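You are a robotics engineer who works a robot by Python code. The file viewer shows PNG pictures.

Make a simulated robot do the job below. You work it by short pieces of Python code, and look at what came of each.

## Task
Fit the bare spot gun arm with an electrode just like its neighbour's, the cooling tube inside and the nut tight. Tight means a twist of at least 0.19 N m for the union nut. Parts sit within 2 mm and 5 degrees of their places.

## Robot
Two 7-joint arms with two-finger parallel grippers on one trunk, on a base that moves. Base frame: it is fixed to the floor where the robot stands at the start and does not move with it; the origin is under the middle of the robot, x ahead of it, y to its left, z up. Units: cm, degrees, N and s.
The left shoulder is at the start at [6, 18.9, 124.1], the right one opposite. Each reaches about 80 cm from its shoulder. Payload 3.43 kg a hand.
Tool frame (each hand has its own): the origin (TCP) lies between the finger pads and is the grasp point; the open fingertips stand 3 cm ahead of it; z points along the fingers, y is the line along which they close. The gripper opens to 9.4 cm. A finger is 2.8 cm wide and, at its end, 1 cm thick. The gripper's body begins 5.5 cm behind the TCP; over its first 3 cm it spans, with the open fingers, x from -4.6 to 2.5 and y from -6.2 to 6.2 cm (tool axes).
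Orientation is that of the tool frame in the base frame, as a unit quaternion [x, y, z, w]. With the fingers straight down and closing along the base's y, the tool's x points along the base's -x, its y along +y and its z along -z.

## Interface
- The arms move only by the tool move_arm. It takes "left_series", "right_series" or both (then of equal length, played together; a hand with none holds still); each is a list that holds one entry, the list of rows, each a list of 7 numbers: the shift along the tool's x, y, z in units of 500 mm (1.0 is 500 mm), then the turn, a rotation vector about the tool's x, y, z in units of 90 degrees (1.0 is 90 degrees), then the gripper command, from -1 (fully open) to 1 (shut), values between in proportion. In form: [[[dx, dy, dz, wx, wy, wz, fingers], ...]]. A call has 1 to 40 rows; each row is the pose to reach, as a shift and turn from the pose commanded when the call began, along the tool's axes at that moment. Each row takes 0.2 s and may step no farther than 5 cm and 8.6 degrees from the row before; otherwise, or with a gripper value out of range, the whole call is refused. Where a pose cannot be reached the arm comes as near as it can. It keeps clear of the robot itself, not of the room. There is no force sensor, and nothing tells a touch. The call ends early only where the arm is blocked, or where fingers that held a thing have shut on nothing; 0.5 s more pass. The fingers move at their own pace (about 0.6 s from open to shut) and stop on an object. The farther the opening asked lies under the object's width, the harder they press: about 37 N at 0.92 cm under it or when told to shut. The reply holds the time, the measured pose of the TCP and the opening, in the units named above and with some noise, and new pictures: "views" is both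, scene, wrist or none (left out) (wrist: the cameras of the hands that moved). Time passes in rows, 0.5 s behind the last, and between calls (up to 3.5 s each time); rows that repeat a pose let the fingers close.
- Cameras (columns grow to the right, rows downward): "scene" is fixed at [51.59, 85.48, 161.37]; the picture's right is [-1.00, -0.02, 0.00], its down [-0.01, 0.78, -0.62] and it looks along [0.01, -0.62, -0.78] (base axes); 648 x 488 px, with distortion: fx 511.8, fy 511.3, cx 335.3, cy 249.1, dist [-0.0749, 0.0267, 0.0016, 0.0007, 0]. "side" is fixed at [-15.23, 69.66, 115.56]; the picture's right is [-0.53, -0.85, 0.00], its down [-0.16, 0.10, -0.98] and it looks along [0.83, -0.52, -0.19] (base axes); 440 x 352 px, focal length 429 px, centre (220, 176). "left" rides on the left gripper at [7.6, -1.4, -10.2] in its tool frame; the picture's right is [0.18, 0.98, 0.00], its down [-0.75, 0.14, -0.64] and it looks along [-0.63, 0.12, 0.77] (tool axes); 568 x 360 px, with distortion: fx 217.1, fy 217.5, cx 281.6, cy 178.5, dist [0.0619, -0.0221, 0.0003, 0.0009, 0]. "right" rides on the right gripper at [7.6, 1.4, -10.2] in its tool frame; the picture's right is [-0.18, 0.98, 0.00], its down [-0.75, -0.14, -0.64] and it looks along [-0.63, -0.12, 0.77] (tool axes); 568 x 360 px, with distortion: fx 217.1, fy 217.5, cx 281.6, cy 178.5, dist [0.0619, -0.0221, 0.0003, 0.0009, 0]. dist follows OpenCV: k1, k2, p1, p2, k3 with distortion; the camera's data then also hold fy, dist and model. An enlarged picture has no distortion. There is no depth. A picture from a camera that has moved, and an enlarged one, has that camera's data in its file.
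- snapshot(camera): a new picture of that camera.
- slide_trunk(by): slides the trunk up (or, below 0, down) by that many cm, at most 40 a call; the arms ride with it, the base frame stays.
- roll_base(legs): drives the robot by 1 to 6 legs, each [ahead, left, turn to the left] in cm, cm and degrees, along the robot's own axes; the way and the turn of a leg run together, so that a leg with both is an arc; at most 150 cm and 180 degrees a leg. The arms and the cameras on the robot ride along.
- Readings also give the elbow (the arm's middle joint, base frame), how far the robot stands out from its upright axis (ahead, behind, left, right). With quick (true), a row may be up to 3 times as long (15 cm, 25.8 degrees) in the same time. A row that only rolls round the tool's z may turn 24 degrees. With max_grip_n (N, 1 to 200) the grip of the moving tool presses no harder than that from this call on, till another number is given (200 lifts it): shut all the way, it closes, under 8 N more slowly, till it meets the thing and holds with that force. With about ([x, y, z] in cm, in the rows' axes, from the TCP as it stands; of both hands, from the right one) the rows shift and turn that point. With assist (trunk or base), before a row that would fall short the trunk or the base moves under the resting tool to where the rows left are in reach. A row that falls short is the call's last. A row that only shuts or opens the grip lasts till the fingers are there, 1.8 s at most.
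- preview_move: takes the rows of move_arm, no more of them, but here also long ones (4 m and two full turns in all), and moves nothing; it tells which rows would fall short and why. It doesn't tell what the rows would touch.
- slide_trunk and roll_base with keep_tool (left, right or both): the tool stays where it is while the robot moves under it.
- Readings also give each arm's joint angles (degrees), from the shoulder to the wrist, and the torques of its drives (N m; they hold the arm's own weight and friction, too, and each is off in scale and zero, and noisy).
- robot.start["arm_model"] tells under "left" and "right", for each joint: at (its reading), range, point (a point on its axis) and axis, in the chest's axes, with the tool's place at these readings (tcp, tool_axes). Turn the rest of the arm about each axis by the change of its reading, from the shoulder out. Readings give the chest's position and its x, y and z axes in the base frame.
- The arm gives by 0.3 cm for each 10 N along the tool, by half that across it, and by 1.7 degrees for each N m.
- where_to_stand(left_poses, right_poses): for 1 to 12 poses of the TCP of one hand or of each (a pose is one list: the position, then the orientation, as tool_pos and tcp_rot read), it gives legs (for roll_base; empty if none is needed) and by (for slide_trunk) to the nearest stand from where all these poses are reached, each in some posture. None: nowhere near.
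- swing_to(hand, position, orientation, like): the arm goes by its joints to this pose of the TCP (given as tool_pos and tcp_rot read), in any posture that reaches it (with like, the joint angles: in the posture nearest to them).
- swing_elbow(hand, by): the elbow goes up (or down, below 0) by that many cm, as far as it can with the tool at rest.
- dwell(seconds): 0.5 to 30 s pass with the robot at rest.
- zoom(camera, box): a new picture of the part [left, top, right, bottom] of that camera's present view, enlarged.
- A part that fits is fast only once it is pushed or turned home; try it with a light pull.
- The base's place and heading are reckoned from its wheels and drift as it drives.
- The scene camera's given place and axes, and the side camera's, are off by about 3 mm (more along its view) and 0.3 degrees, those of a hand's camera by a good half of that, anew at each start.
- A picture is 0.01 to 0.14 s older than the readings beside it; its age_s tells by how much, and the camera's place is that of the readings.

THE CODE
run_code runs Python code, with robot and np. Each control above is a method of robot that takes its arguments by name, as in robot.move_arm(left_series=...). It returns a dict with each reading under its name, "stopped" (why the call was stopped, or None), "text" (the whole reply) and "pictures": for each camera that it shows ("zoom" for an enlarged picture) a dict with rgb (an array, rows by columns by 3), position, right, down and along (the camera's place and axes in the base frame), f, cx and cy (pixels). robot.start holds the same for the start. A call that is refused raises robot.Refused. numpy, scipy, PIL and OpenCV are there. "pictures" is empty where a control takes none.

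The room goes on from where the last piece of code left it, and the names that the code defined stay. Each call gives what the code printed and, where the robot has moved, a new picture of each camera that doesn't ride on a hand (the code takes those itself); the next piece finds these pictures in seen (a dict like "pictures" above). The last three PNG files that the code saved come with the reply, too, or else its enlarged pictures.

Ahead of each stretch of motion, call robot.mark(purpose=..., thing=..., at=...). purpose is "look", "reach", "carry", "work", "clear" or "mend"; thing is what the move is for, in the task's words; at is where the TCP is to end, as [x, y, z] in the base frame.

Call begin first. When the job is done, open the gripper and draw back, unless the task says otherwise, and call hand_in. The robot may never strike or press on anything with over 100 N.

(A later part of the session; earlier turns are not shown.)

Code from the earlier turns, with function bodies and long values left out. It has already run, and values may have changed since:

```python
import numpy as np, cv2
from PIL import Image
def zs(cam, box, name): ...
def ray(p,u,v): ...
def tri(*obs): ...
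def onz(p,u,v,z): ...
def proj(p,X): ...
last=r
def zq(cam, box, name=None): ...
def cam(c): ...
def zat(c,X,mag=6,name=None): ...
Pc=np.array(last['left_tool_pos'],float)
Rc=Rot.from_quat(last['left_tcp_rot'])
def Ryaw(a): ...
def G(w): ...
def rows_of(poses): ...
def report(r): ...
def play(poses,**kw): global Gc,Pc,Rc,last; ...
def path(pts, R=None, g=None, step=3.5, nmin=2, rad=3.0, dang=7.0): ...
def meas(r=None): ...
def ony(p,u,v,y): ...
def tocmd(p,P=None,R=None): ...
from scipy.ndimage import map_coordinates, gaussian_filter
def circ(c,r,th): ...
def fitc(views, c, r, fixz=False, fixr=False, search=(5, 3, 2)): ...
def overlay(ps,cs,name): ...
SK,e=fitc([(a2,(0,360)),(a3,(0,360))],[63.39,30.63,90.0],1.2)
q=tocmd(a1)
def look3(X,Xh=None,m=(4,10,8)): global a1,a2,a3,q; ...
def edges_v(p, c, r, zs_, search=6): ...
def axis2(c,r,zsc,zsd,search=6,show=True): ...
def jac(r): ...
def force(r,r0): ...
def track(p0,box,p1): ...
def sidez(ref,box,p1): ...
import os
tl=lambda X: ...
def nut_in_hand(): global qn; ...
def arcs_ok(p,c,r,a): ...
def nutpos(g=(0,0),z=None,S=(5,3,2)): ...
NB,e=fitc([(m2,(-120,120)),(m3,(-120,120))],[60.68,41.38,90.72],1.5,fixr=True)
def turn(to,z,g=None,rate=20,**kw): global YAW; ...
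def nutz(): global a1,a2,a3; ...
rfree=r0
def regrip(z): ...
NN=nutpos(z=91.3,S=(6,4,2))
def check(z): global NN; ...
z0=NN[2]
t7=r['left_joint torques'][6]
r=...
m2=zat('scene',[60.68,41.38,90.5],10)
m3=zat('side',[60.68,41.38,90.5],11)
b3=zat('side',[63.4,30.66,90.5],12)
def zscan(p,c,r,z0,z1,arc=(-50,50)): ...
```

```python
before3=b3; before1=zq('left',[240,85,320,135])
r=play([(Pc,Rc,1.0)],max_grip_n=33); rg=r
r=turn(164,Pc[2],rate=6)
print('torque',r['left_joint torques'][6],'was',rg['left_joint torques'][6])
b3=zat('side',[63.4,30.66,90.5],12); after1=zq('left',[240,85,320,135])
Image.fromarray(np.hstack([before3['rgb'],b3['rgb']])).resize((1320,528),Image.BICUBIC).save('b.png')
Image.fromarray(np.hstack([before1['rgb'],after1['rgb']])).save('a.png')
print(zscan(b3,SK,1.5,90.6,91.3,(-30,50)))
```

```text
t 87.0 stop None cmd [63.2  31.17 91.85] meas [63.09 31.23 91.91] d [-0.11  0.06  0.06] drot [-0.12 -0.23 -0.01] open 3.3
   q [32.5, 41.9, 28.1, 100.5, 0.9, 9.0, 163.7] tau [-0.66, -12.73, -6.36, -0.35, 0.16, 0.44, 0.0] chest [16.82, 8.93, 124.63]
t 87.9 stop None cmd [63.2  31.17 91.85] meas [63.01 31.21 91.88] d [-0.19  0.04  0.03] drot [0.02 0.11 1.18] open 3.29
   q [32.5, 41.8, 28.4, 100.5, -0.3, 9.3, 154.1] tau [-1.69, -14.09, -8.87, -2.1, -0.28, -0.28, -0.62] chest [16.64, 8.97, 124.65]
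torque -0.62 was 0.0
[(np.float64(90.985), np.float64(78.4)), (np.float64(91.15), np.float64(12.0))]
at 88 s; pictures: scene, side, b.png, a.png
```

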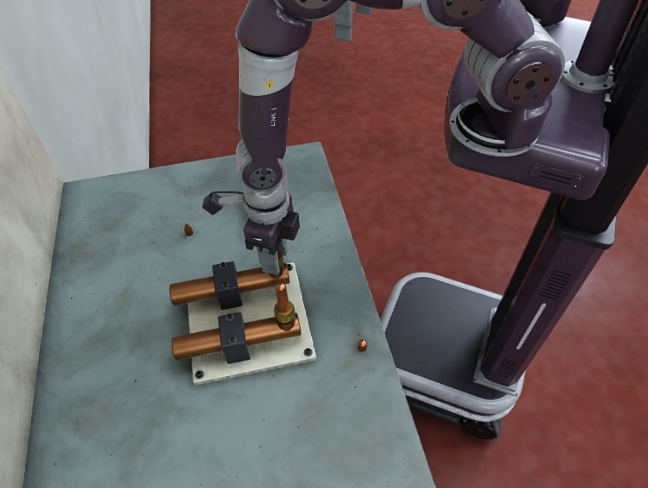

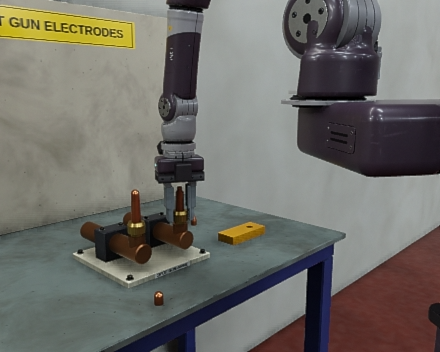

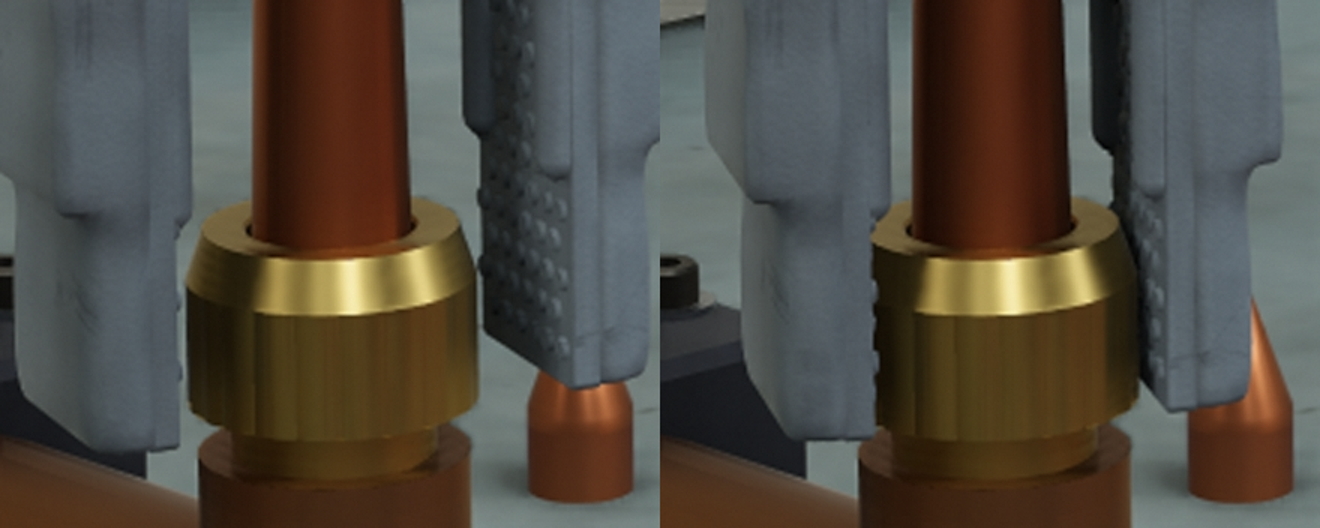

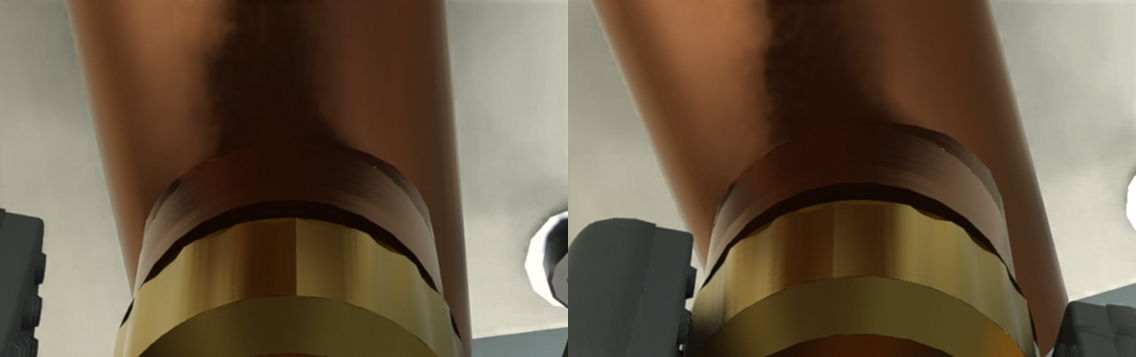

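```python
a2=zat('scene',[47.6,42.8,81],12); a3=zat('side',[47.6,42.8,81],10); cap2,cap3=a2,a3
CAP,e=fitc([(a2,(-85,85)),(a3,(-85,85))],[47.59,42.82,80.0],.84); print('cap base',CAP,e)
print(axis2(CAP,.84,[80.3,80.6,81],[80.3,80.6,81,81.3,81.5]))
robot.mark(purpose='clear',thing='union nut',at=[63.2,31.2,102])
P0=Pc.copy()
r=play([(P0,Rc,G(4.7))])
ps=path([[63.2,31.17,100.5]],step=3.5)
r=play(ps)
a3=zat('side',[63.4,30.66,93],8,'d.png'); a2=zat('scene',[63.4,30.66,93],8)
print(axis2(SK,.87,[92,92.5,93],[92,93,94,94.8]), zscan(a3,SK,1.5,90.6,91.3))
robot.mark(purpose='reach',thing='domed electrode cap',at=[47.5,43.22,83.2])
ps=path([[59,32,102],[47.5,41,100],[47.5,43.22,92],[47.5,43.22,86.5]],Ryaw(128),G(3.2),step=3.8,rad=5)
pv=robot.preview_move(left_series=[rows_of(ps)])['text'];print(len(ps),pv)
print([np.round(p[0],1).tolist() for p in ps])
if 'every row' in pv: r=play(ps)
look3([47.6,42.8,83],[47.5,43.2,82],(4,6,6))
```

```text
cap base [47.591 42.799 80.036  0.779] 0.38
[[80.3, -0.018, 0.8], [80.6, -0.022, 0.791], [81.0, -0.003, 0.781]]
[[80.3, -0.009, 0.785], [80.6, -0.009, 0.792], [81.0, -0.007, 0.8], [81.3, -0.014, 0.799], [81.5, -0.011, 0.799]]
[0.018 0.002]
t 88.5 stop None cmd [63.2  31.17 91.85] meas [63.02 31.15 92.05] d [-0.18 -0.02  0.2 ] drot [-0.1   0.13  0.26] open 4.69
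   q [32.5, 41.8, 28.2, 100.3, -0.2, 9.8, 153.2] tau [0.64, -13.5, -7.67, -1.42, 0.1, -0.04, -0.01] chest [16.84, 8.83, 124.67]
t 90.4 stop None cmd [ 63.2   31.17 100.5 ] meas [ 62.98  31.06 100.7 ] d [-0.22 -0.11  0.2 ] drot [0.02 0.11 0.26] open 4.69
   q [32.6, 28.4, 24.2, 107.7, 0.0, 19.8, 152.8] tau [-0.31, -12.67, -7.92, -2.06, 0.04, -0.12, 0.05] chest [16.82, 8.86, 124.67]
[[92.0, -0.012, 0.927], [92.5, -0.009, 0.898], [93.0, -0.011, 0.887]]
[[92.0, 0.005, 0.904], [93.0, 0.02, 0.877], [94.0, 0.026, 0.836], [94.8, 0.016, 0.834]]
[ 0.017 -0.028] [(np.float64(90.99), np.float64(48.9)), (np.float64(91.155), np.float64(10.7))]
14 every row is in reach
[[62.8, 31.2, 100.6], [61.7, 31.5, 101.0], [60.0, 31.9, 101.5], [57.8, 33.1, 101.6], [55.4, 34.8, 101.4], [52.8, 36.9, 100.9], [50.1, 39.0, 100.3], [48.0, 41.1, 98.4], [47.5, 42.3, 95.4], [47.5, 42.9, 92.4], [47.5, 43.2, 90.0], [47.5, 43.2, 88.1], [47.5, 43.2, 86.9], [47.5, 43.2, 86.5]]
t 93.4 stop None cmd [47.5  43.22 86.5 ] meas [47.25 42.98 86.59] d [-0.25 -0.24  0.09] drot [0.31 0.11 0.3 ] open 3.3
   q [66.8, 45.9, 36.7, 108.1, 1.3, -10.9, 81.3] tau [-0.2, -12.45, -5.77, 0.8, 0.03, -0.08, 0.02] chest [16.7, 8.96, 124.67]
at 93 s; pictures: scene, side, a.png, b.png, c.png
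```

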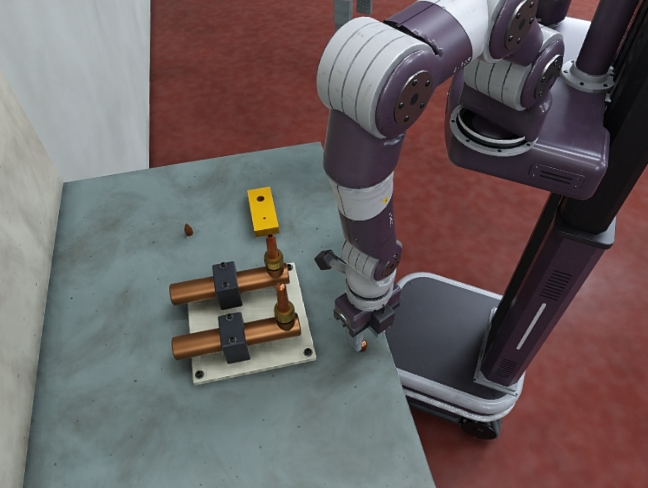

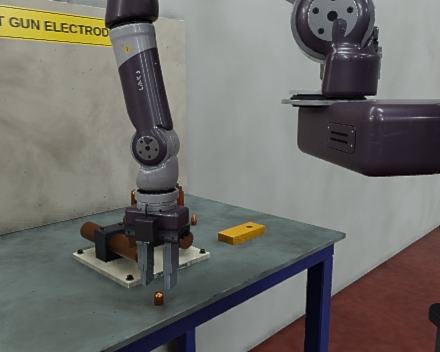

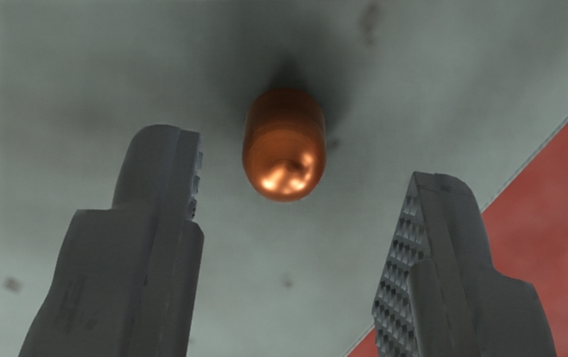

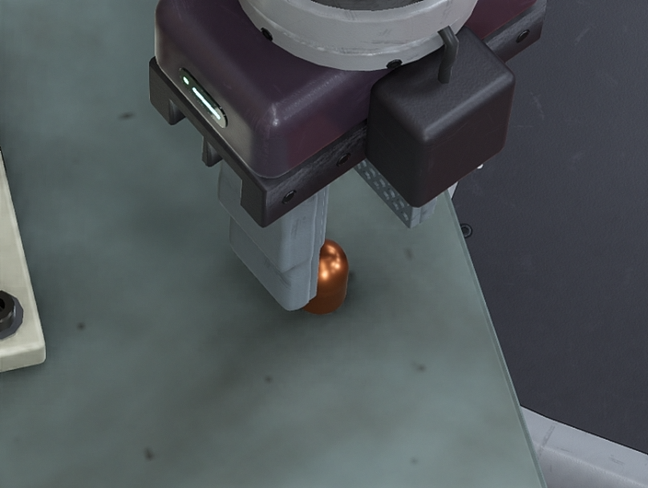

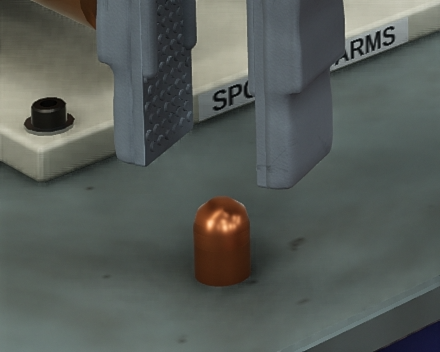

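```python
Ch,e=fitc([(q,(-75,75))],onz(q,285,122,79.9),.8,fixz=True,fixr=True); print(Ch,e,tl(Ch[:3]))
dome=onz(q,284,159.5,81.45); print(dome,tl(dome))
print('tips',tri((a2,408,227),(a3,257,185)),tri((a2,315,297),(a3,145,165)))
c=(Ch[:2]+dome[:2])/2-Rc.apply([0.06,-0.02,0])[:2]; print(c)
r=play(path([[*(Pc[:2]+(c-Pc[:2])*.8),83.2]],g=G(2.7),step=1.5))
look3([47.6,42.8,81.5],Pc+[0,0,-2.2],(4,6,6))
Ch,e=fitc([(q,(-75,75))],[Pc[0],Pc[1],79.9],.8,fixz=True,fixr=True,search=(8,4,2)); print(Ch,e,tl(Ch[:3]))
```

```text
[47.784 43.207 79.9    0.8  ] 0.19 [ 0.185 -0.216  6.6  ]
[47.79312916 43.19741604 81.45      ] [ 0.198 -0.217  5.05 ]
tips (array([45.2 , 42.7 , 83.72]), [0.04, 0.04]) (array([47.89, 44.92, 83.74]), [0.01, 0.01])
[47.73586468 43.23717543]
t 95.5 stop None cmd [47.69 43.23 83.2 ] meas [47.48 43.2  83.27] d [-0.21 -0.03  0.07] drot [-0.05  0.15 -0.21] open 2.6
   q [66.7, 52.5, 37.3, 102.1, 0.3, -11.9, 82.0] tau [0.23, -12.14, -5.61, 0.41, -0.01, 0.04, -0.01] chest [16.7, 8.97, 124.67]
[47.622 43.211 79.9    0.8  ] 0.27 [-0.023  0.067  3.3  ]
at 96 s; pictures: scene, side, a.png, b.png, c.png
```

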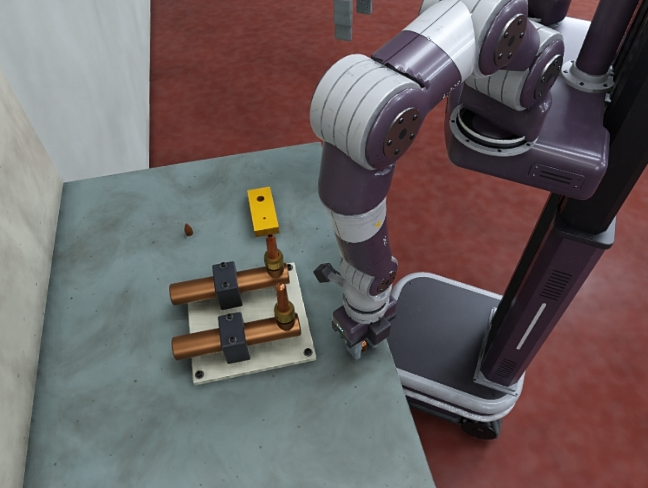

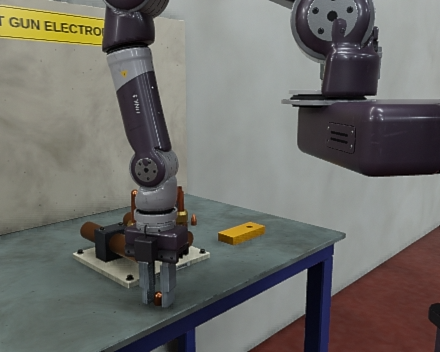

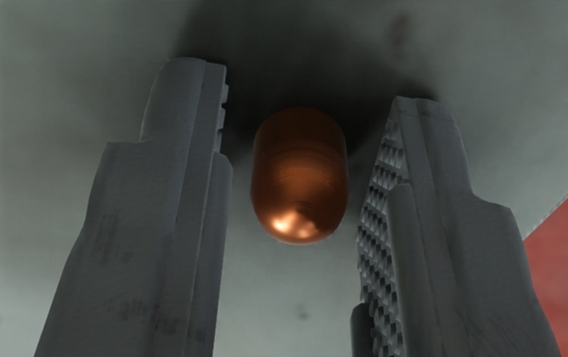

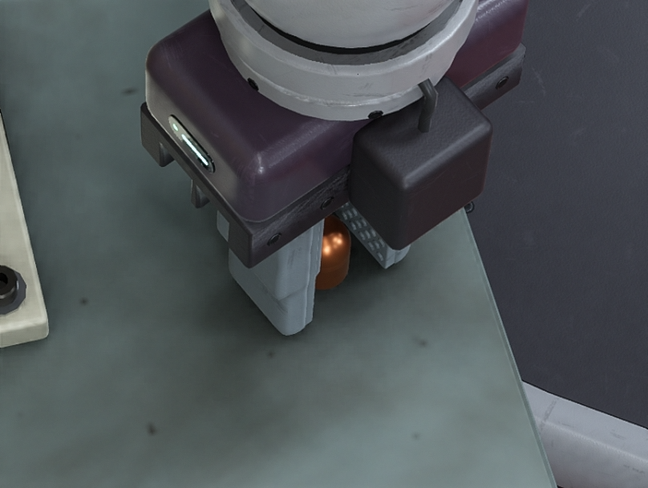

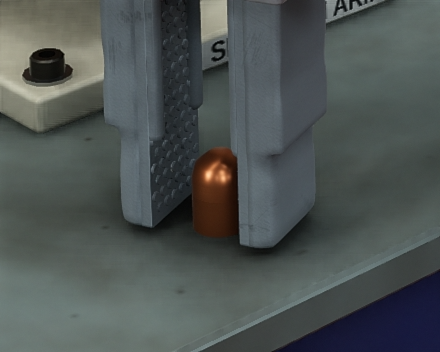

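```python
P0=np.array([47.66,43.22,83.2])
r=play([(P0,Rc,1.0)],max_grip_n=37)
c1=zq('left',[220,85,330,155],'g1.png')
robot.mark(purpose='carry',thing='domed electrode cap',at=[63.3,31.1,98.4])
ps=path([[47.66,43.22,91],[50.5,39,102],[63.3,31.12,102.5],[63.3,31.12,100.2]],step=3.6,rad=5)
pv=robot.preview_move(left_series=[rows_of(ps)])['text'];print(len(ps),pv)
if r['left_opening']>1.1 and 'every row' in pv: r=play(ps)
look3([63.4,30.66,96.6],Pc+[0,0,-3.5],(5,12,12))
c2=zq('left',[220,85,330,155]); Image.fromarray(np.hstack([c1['rgb'],c2['rgb']])).save('a.png')
```

```text
t 96.1 stop None cmd [47.66 43.22 83.2 ] meas [47.47 43.16 83.26] d [-0.19 -0.06  0.06] drot [-0.05  0.15 -0.21] open 1.48
   q [66.6, 52.5, 37.3, 102.1, 0.4, -11.8, 82.0] tau [-0.06, -12.43, -5.86, 0.36, 0.03, 0.05, 0.02] chest [16.7, 8.97, 124.67]
16 every row is in reach
t 100.4 stop None cmd [ 63.3   31.12 100.2 ] meas [ 63.12  31.11 100.34] d [-0.18 -0.01  0.14] drot [-0.16  0.2  -0.21] open 1.48
   q [32.4, 28.9, 24.8, 107.0, 0.0, 19.4, 116.6] tau [0.13, -12.84, -8.09, -2.32, -0.06, -0.01, 0.07] chest [16.67, 8.98, 124.72]
at 100 s; pictures: scene, side, b.png, c.png, a.png
```

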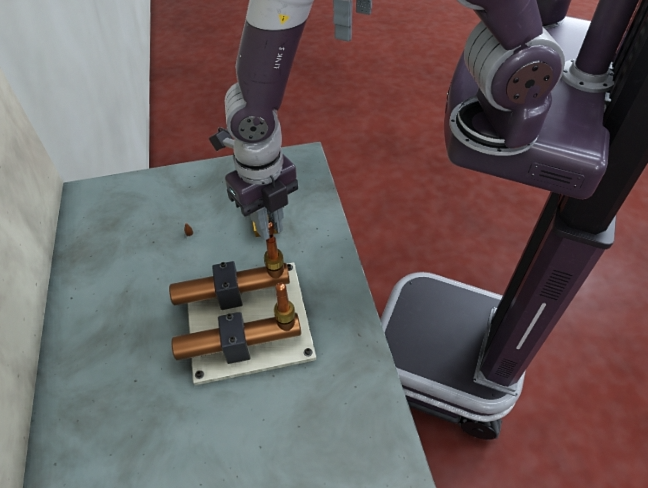

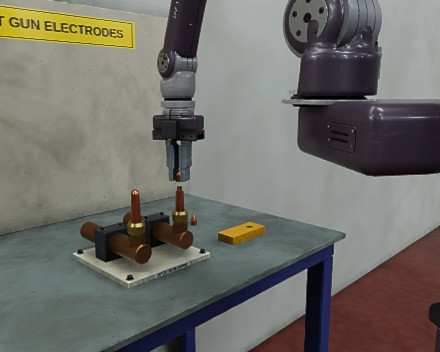

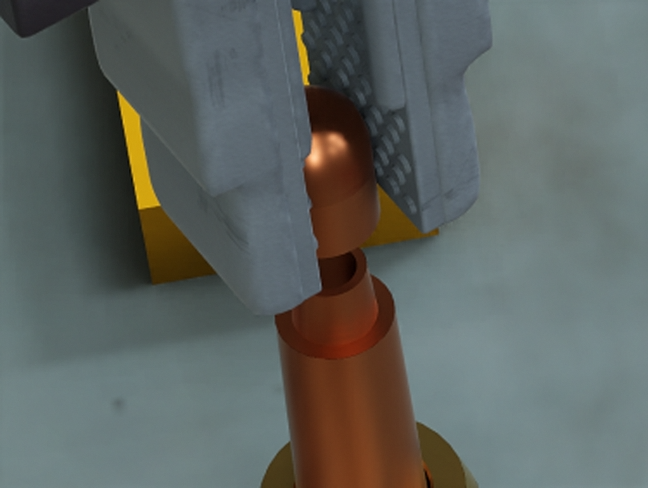

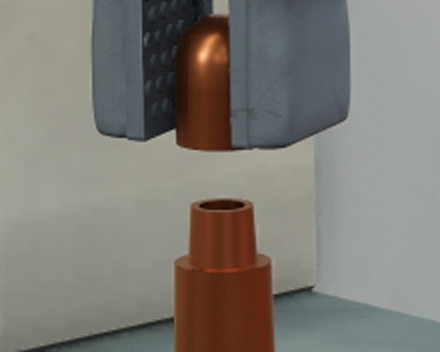

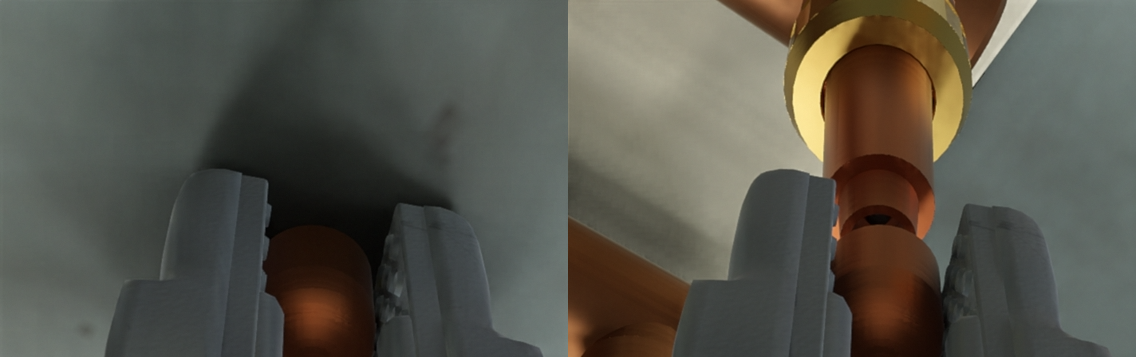

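```python
ST,e=fitc([(a2,(0,120)),(a3,(0,360))],[63.42,30.64,96.1],.53); print('spigot top',ST,e)
SS,e=fitc([(a2,(-70,110)),(a3,(-100,100))],[63.42,30.64,95.1],.84); print('shoulder',SS,e)
CB,e=fitc([(a2,(-15,90)),(a3,(-90,10))],[63.35,30.65,97.1],.8,fixr=True); print('cap bottom',CB,e)
overlay([a2,a3],[ST,SS,CB],'a.png')
def edge1(p,c,r,sg,zs_,search=7):
    im=gaussian_filter(p['rgb'].astype(float),(0.8,0.8,0))
    d=np.array(c[:2])-np.array(p['position'][:2]); d/=np.linalg.norm(d); n=np.array([d[1],-d[0],0]); out=[]
    for z in zs_:
        X=np.array([c[0],c[1],z]); k=np.linalg.norm(proj(p,X+n*.1)-proj(p,X))*10
        s=sg*r+np.arange(-search-.5,search+.51,.1)/k; v=0
        for dz in np.linspace(-.08,.08,5):
            u=proj(p,X+[0,0,dz]+s[:,None]*n); v=v+np.stack([map_coordinates(im[...,j],[u[:,1],u[:,0]],order=1) for j in range(3)],-1)
        g=np.linalg.norm(v[10:]-v[:-10],axis=1); out.append(s[g.argmax()+5]-sg*r)
    return n[:2],np.array(out).round(3)
def capoff(zb):
    n1,o1=edge1(a2,ST,.8,1,zb+np.array([.1,.4,.7,1])); n2,o2=edge1(a3,ST,.8,-1,zb+np.array([.15,.4,.7,1])); print(o1,o2)
    return np.linalg.solve(np.array([n1,n2]),[np.median(o1),np.median(o2)]).round(3)
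print(capoff(97.1))
```

```text
spigot top [63.412 30.636 96.087  0.538] 0.23
shoulder [63.421 30.641 95.086  0.847] 0.25
cap bottom [63.568 29.945 96.205  0.8  ] 0.9
[0.036 0.022 0.064 0.035] [ 0.029  0.033 -0.029  0.028]
[-0.033 -0.015]
at 100 s; pictures: a.png
```

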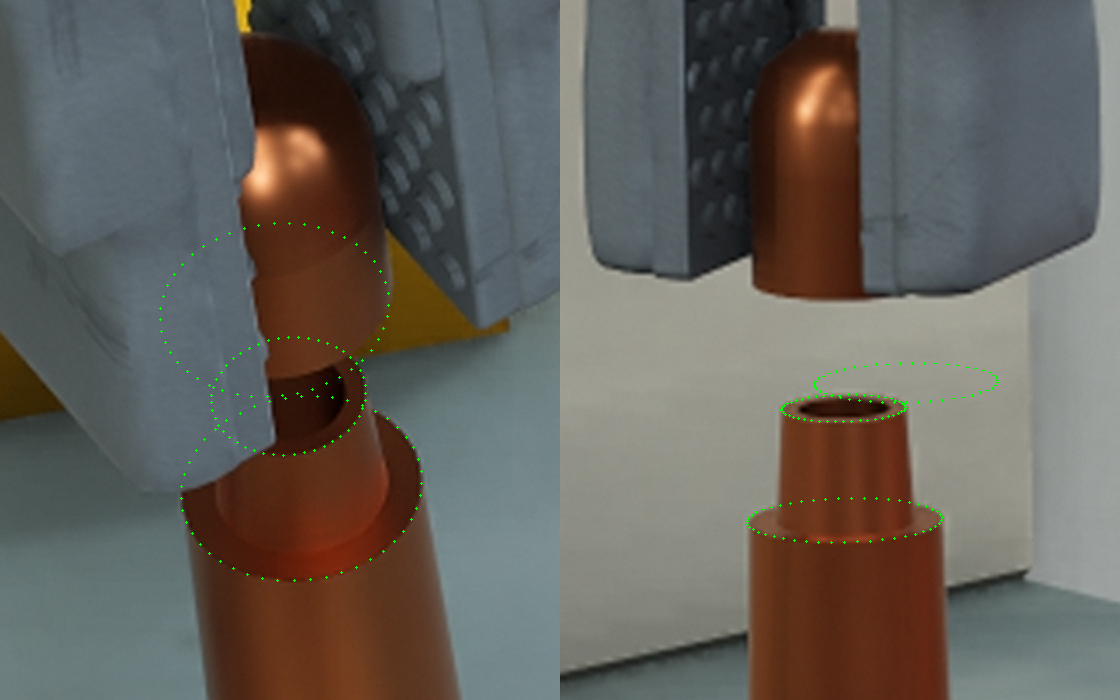

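```python
print(zscan(a3,ST,.8,96.8,97.5,(-60,0)))
r=play(path([[63.3,31.12,99.35]],step=.7)); r0=last
look3([63.4,30.66,96.6],Pc+[0,0,-3.5],(5,12,12)); off=capoff(96.3); print(off, zscan(a3,ST,.8,96.,96.7,(-60,0)))
if np.linalg.norm(off)<0.07:
    r=play(path([[Pc[0]-.5*off[0],Pc[1]-.5*off[1],98.7]],step=.35)); print('F',force(r,r0))
    look3([63.4,30.66,96.6],Pc+[0,0,-3.5],(5,12,12)); print(capoff(95.7), zscan(a3,ST,.8,95.3,96.3,(-60,0)))
```

```text
[(np.float64(97.22), np.float64(89.8))]
t 101.1 stop None cmd [63.3  31.12 99.35] meas [63.08 31.18 99.47] d [-0.22  0.06  0.12] drot [-0.16  0.2  -0.21] open 1.48
   q [32.4, 30.0, 25.3, 106.5, 0.0, 18.2, 116.6] tau [-0.23, -13.03, -7.97, -2.2, -0.01, -0.11, 0.05] chest [16.68, 8.99, 124.72]
[0.046 0.048 0.073 0.03 ] [ 0.012  0.016 -0.047  0.029]
[-0.05   0.009] [(np.float64(96.185), np.float64(22.8)), (np.float64(96.345), np.float64(41.6)), (np.float64(96.43), np.float64(89.9))]
t 102.2 stop None cmd [63.32 31.12 98.7 ] meas [63.04 31.1  98.87] d [-0.28 -0.02  0.17] drot [-0.05  0.15 -0.21] open 1.48
   q [32.4, 31.0, 25.7, 106.0, 0.0, 17.5, 116.7] tau [0.41, -12.11, -8.55, -2.53, 0.16, 0.06, -0.02] chest [16.66, 8.98, 124.72]
F [-0.2 -0.9  1.3]
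[0.064 0.062 0.076 0.08 ] [0.104 0.108 0.045 0.121]
[-0.052 -0.093] [(np.float64(95.765), np.float64(22.9)), (np.float64(96.06), np.float64(2.7))]
at 102 s; pictures: scene, side, a.png, b.png, c.png
```

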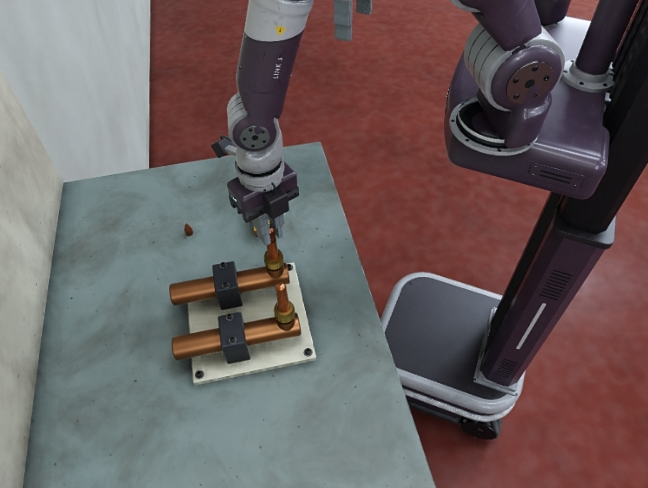

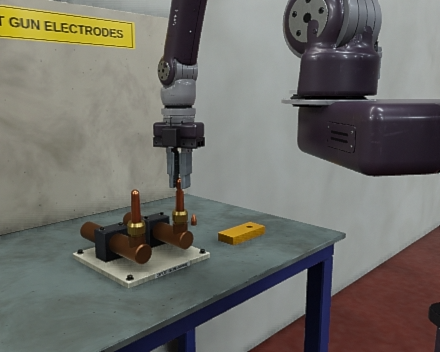

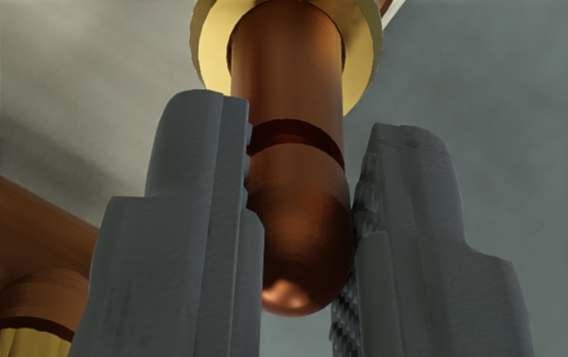

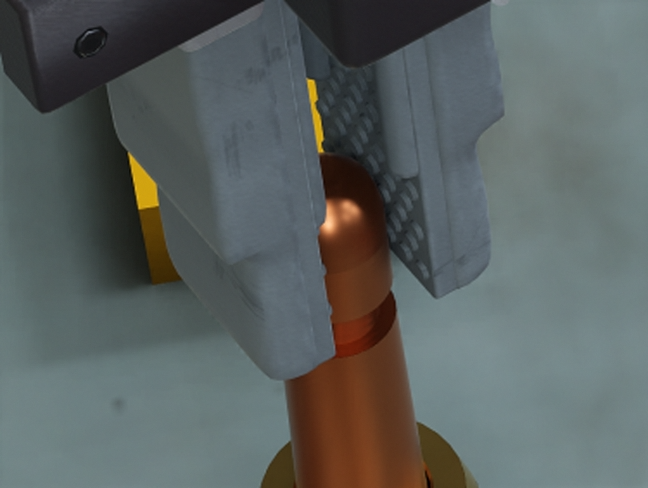

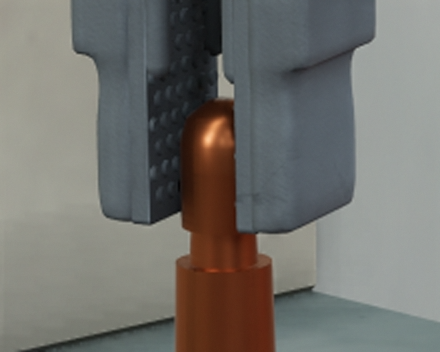

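```python
robot.mark(purpose='work',thing='domed electrode cap',at=[63.35,31.16,98.0])
ref3=a3; Pref=Pc.copy()
r=play([(np.array([63.35,31.16,z]),Rc,1.0) for z in (98.55,98.3,98.05,97.8,97.6,97.45,97.35)]); print('F',force(r,r0))
look3([63.4,30.66,96.6],Pc+[0,0,-3],(5,12,12)); print(capoff(95.2), zscan(a3,ST,.8,94.9,95.9,(-60,0)))
print('fingers',sidez(ref3,(90,170,160,235),a3) ,'cap',sidez(ref3,(180,92,232,160),a3),Pc-Pref)
m3=zat('side',[60.69,41.4,96.6],11.1); Image.fromarray(np.hstack([m3['rgb'],a3['rgb']])).resize((1320,528),Image.BICUBIC).save('c.png')
```

```text
t 103.9 stop None cmd [63.35 31.16 97.35] meas [63.11 31.09 98.3 ] d [-0.24 -0.07  0.95] drot [ 0.21 -0.1   0.05] open 1.48
   q [32.3, 32.2, 26.1, 105.1, -0.5, 16.5, 117.3] tau [-1.27, -7.26, -3.62, -0.75, 0.22, -0.54, -0.03] chest [16.42, 8.79, 124.75]
F [  2.6  -3.1 -19.1]
[ 0.021 -0.026  0.01   0.071] [-0.01  -0.005 -0.121 -0.062]
[-0.027  0.054] [(np.float64(95.05), np.float64(12.6)), (np.float64(95.11), np.float64(8.1))]
fingers [ 0.044  0.094 -0.647] cap [ 0.044  0.09  -0.65 ] [ 0.025   0.0445 -1.35  ]
at 104 s; pictures: scene, side, a.png, b.png, c.png
```

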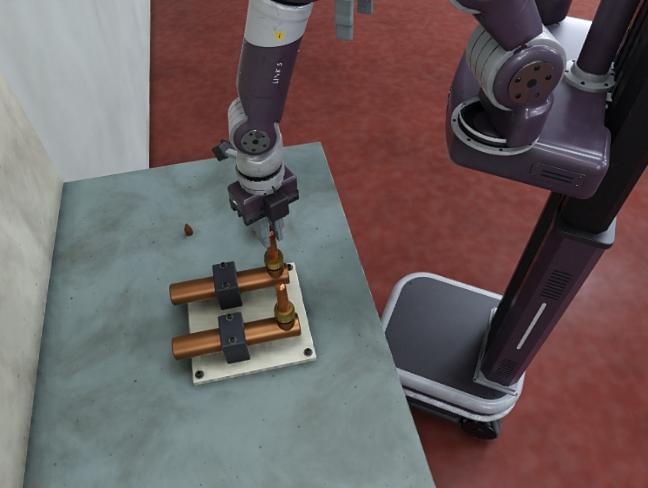

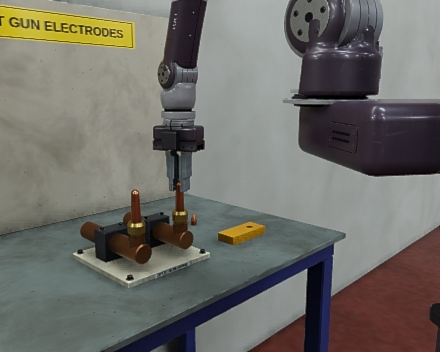

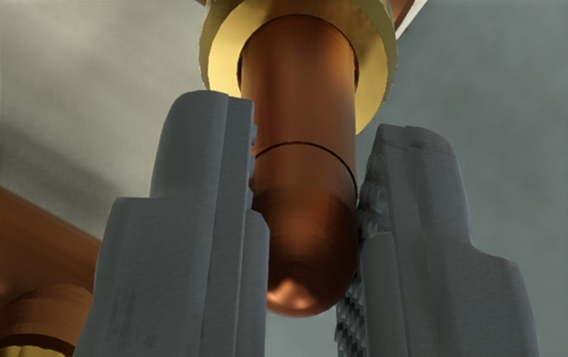

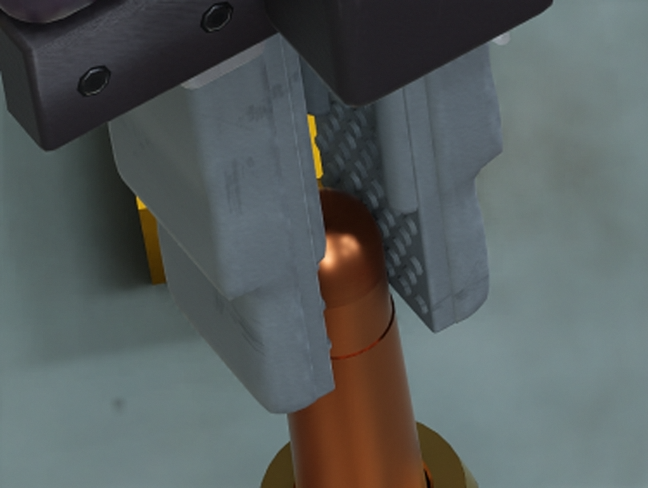

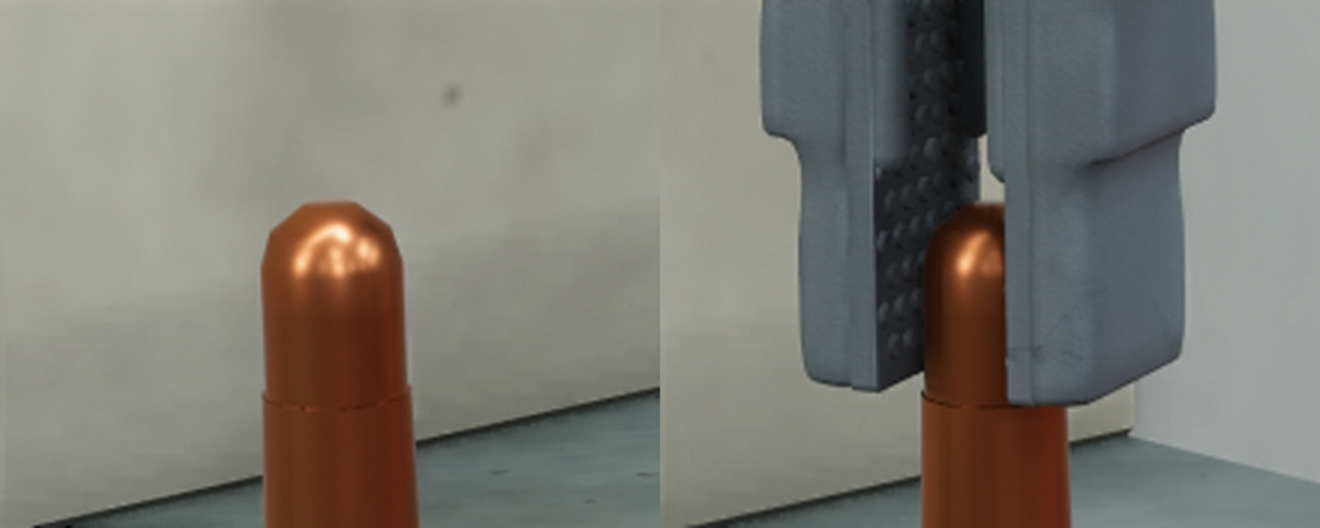

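```python
ref3=a3; Pref=Pc.copy()
r=play(path([[63.34,31.17,98.2]],step=.45)); print('F',force(r,r0))
look3([63.4,30.66,96.6],Pc+[0,0,-3],(5,12,12)); print(zscan(a3,ST,.8,94.9,95.9,(-60,0)))
print('fingers',sidez(ref3,(85,205,155,270),a3) ,'cap',sidez(ref3,(175,128,227,195),a3),Pc-Pref)
```

```text
t 104.8 stop None cmd [63.34 31.17 98.2 ] meas [63.24 31.11 98.2 ] d [-0.1  -0.06  0.  ] drot [ 0.1   0.21 -0.05] open 1.48
   q [32.3, 31.9, 26.1, 105.4, -0.5, 16.8, 117.4] tau [-0.45, -12.82, -8.59, -2.67, 0.12, -0.21, 0.01] chest [16.85, 8.89, 124.72]
F [ 0.9 -1.4  0.6]
[(np.float64(95.065), np.float64(11.7)), (np.float64(95.12), np.float64(9.0))]
fingers [0.017 0.037 0.013] cap [0.021 0.043 0.02 ] [-0.01  0.01  0.85]
at 105 s; pictures: scene, side, a.png, b.png, c.png
```

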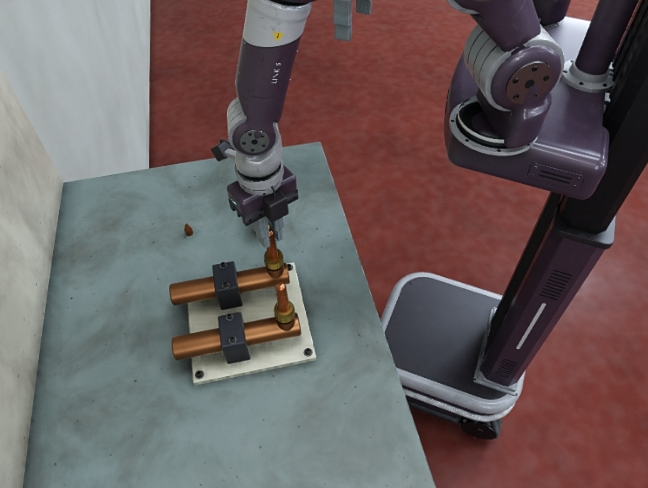

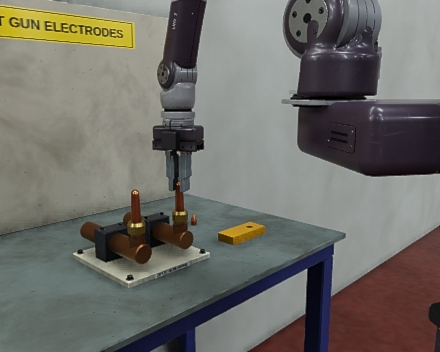

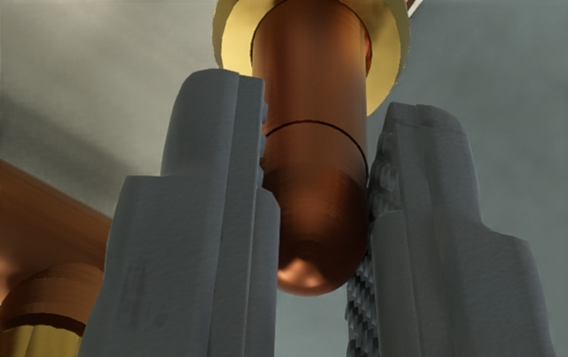

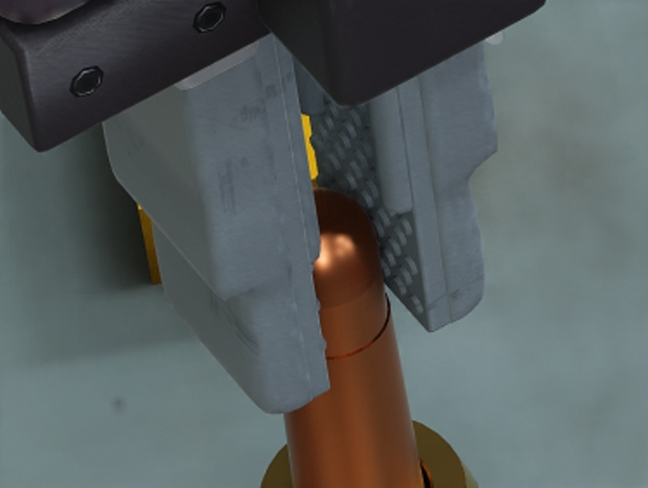

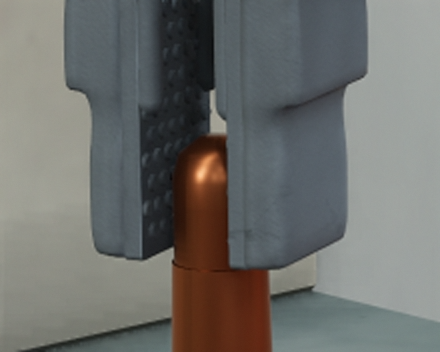

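```python
r=play([(np.array([63.33,31.16,98.34]),Rc,1.0)]); print('F',force(r,r0))
look3([63.4,30.66,96.6],Pc+[0,0,-3],(5,12,12)); print(zscan(a3,ST,.8,94.9,95.9,(-60,0)))
print('fingers',sidez(ref3,(85,205,155,270),a3) ,'cap',sidez(ref3,(175,128,227,195),a3),Pc-Pref)
```

```text
t 105.2 stop None cmd [63.33 31.16 98.34] meas [63.2  31.11 98.21] d [-0.13 -0.05 -0.13] drot [ 0.1  -0.05 -0.1 ] open 1.48
   q [32.2, 31.6, 26.2, 105.7, -0.5, 16.3, 117.3] tau [-0.12, -15.57, -9.9, -2.45, 0.17, 0.23, -0.01] chest [16.72, 8.99, 124.71]
F [-1.3 -1.9  9.3]
[(np.float64(95.08), np.float64(13.3)), (np.float64(95.135), np.float64(8.8))]
fingers [-0.    -0.     0.031] cap [-0.001 -0.001  0.032] [-0.02  0.    0.99]
at 105 s; pictures: scene, side, a.png, b.png, c.png
```

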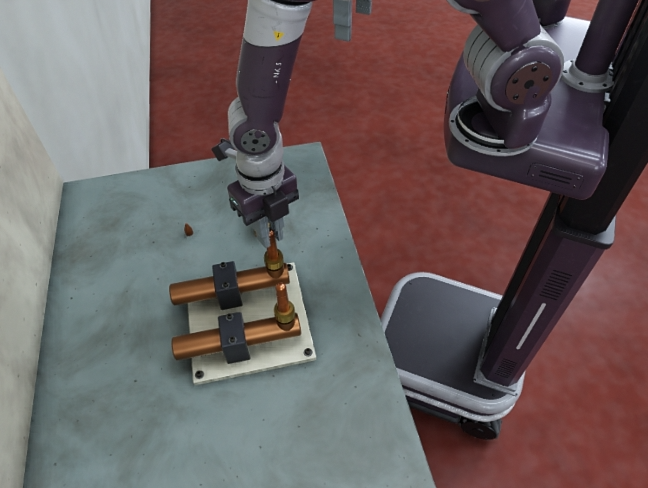

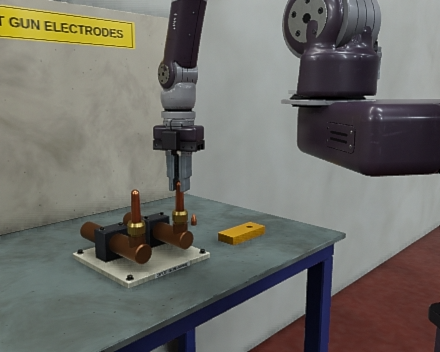

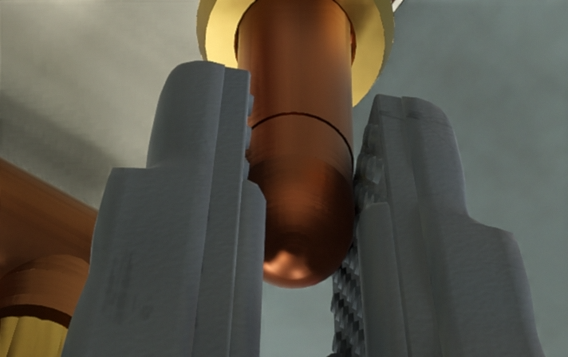

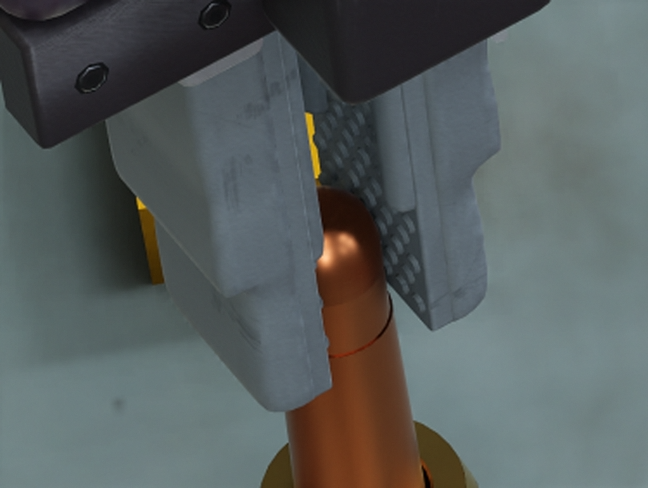

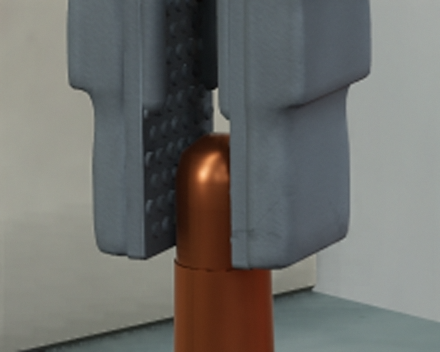

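```python
robot.mark(purpose='clear',thing='domed electrode cap',at=[58,30,114])
P0=np.array([63.33,31.16,98.1])
r=play([(P0,Rc,1.0),(P0,Rc,G(3.5)),(P0,Rc,G(5.5))])
ps=path([[63.33,31.16,106],[58,30,114]],g=-1,step=4,rad=4)
print(robot.preview_move(left_series=[rows_of(ps)])['text'])
r=play(ps)
zat('side',[62,36,92],4.5,'a.png'); zat('scene',[62,36,92],5,'b.png')
for nm,c,m in [('new',SK,8),('nb',np.array([60.69,41.41,90]),7.4)]:
    a2=zat('scene',[c[0],c[1],93.5],8); a3=zat('side',[c[0],c[1],93.5],m)
    print(nm,'low',axis2(c,.9,[92,92.3,92.6],[91.8,92.2,92.6],show=False),'cap',axis2(c,.8,[95.6,96,96.3],[95.6,96,96.3],show=False),'nut',zscan(a3,c,1.5,90.7,91.1),'tip',zscan(a3,c,.05,97,97.9))
    globals()['fin_'+nm]=a3
Image.fromarray(np.hstack([fin_nb['rgb'],fin_new['rgb']])).resize((1320,528),Image.BICUBIC).save('c.png')
```

```text
t 106.2 stop None cmd [63.33 31.16 98.1 ] meas [63.08 30.98 98.18] d [-0.25 -0.18  0.08] drot [-0.  -0.  -0.1] open 5.47
   q [32.4, 31.8, 26.2, 105.5, -0.2, 16.5, 116.9] tau [0.16, -12.33, -8.06, -2.23, 0.06, -0.01, -0.02] chest [16.65, 8.87, 124.7]
every row is in reach
t 108.4 stop None cmd [ 58.  30. 114.] meas [ 57.8   30.   114.17] d [-0.2   0.    0.17] drot [-0.05 -0.1  -0.1 ] open 9.38
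   q [32.3, 4.0, 17.6, 121.3, 0.0, 37.0, 116.7] tau [0.24, -7.72, -7.45, -3.8, 0.03, 0.0, -0.01] chest [16.6, 8.87, 124.7]
new low [ 0.048 -0.024] cap [ 0.037 -0.016] nut [(np.float64(90.995), np.float64(50.6))] tip [(np.float64(97.065), np.float64(45.4)), (np.float64(97.33), np.float64(39.3))]
nb low [-0.01   0.002] cap [-0.028  0.001] nut [(np.float64(91.0), np.float64(52.3))] tip [(np.float64(97.085), np.float64(52.3)), (np.float64(97.345), np.float64(35.8))]
at 108 s; pictures: scene, side, a.png, b.png, c.png
```

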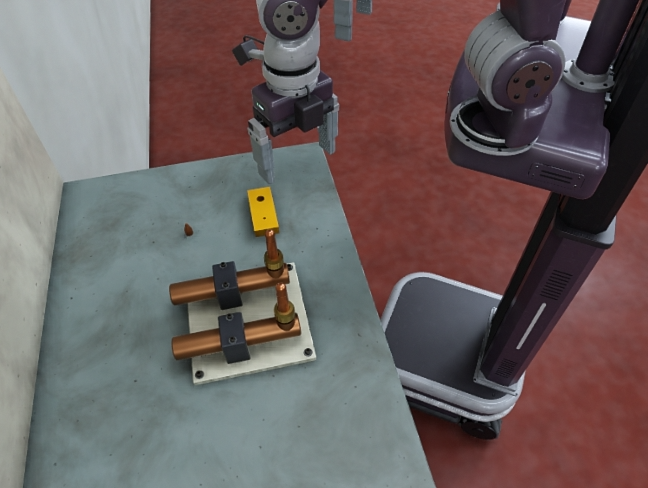

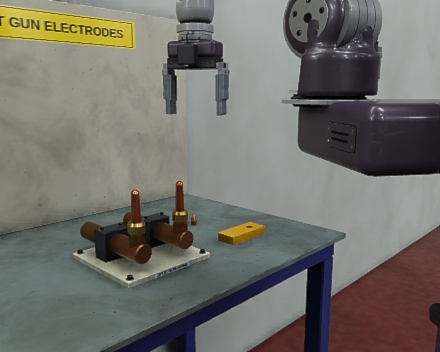

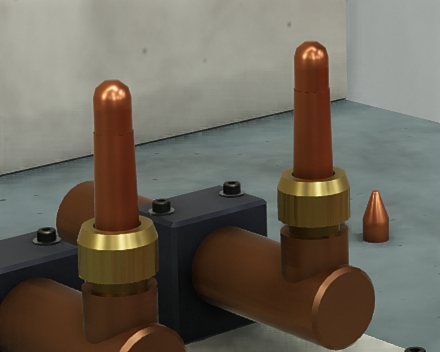

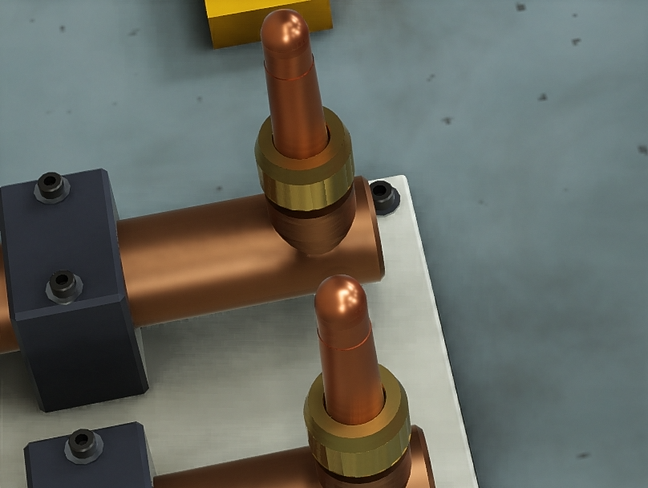

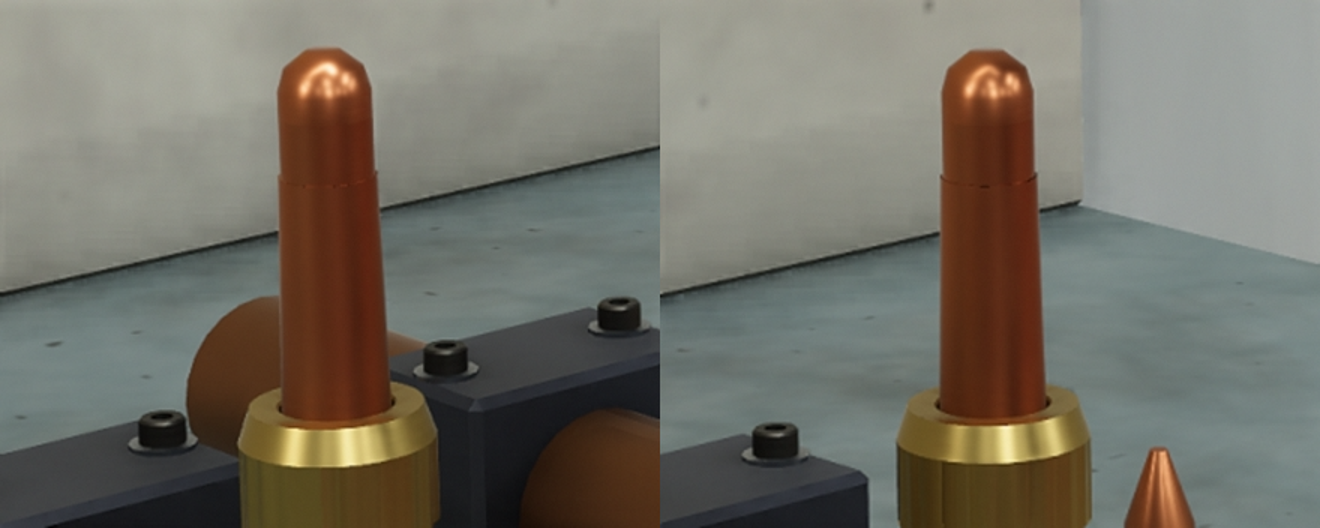

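Request:
hand_in()

```text
Handed in.
```

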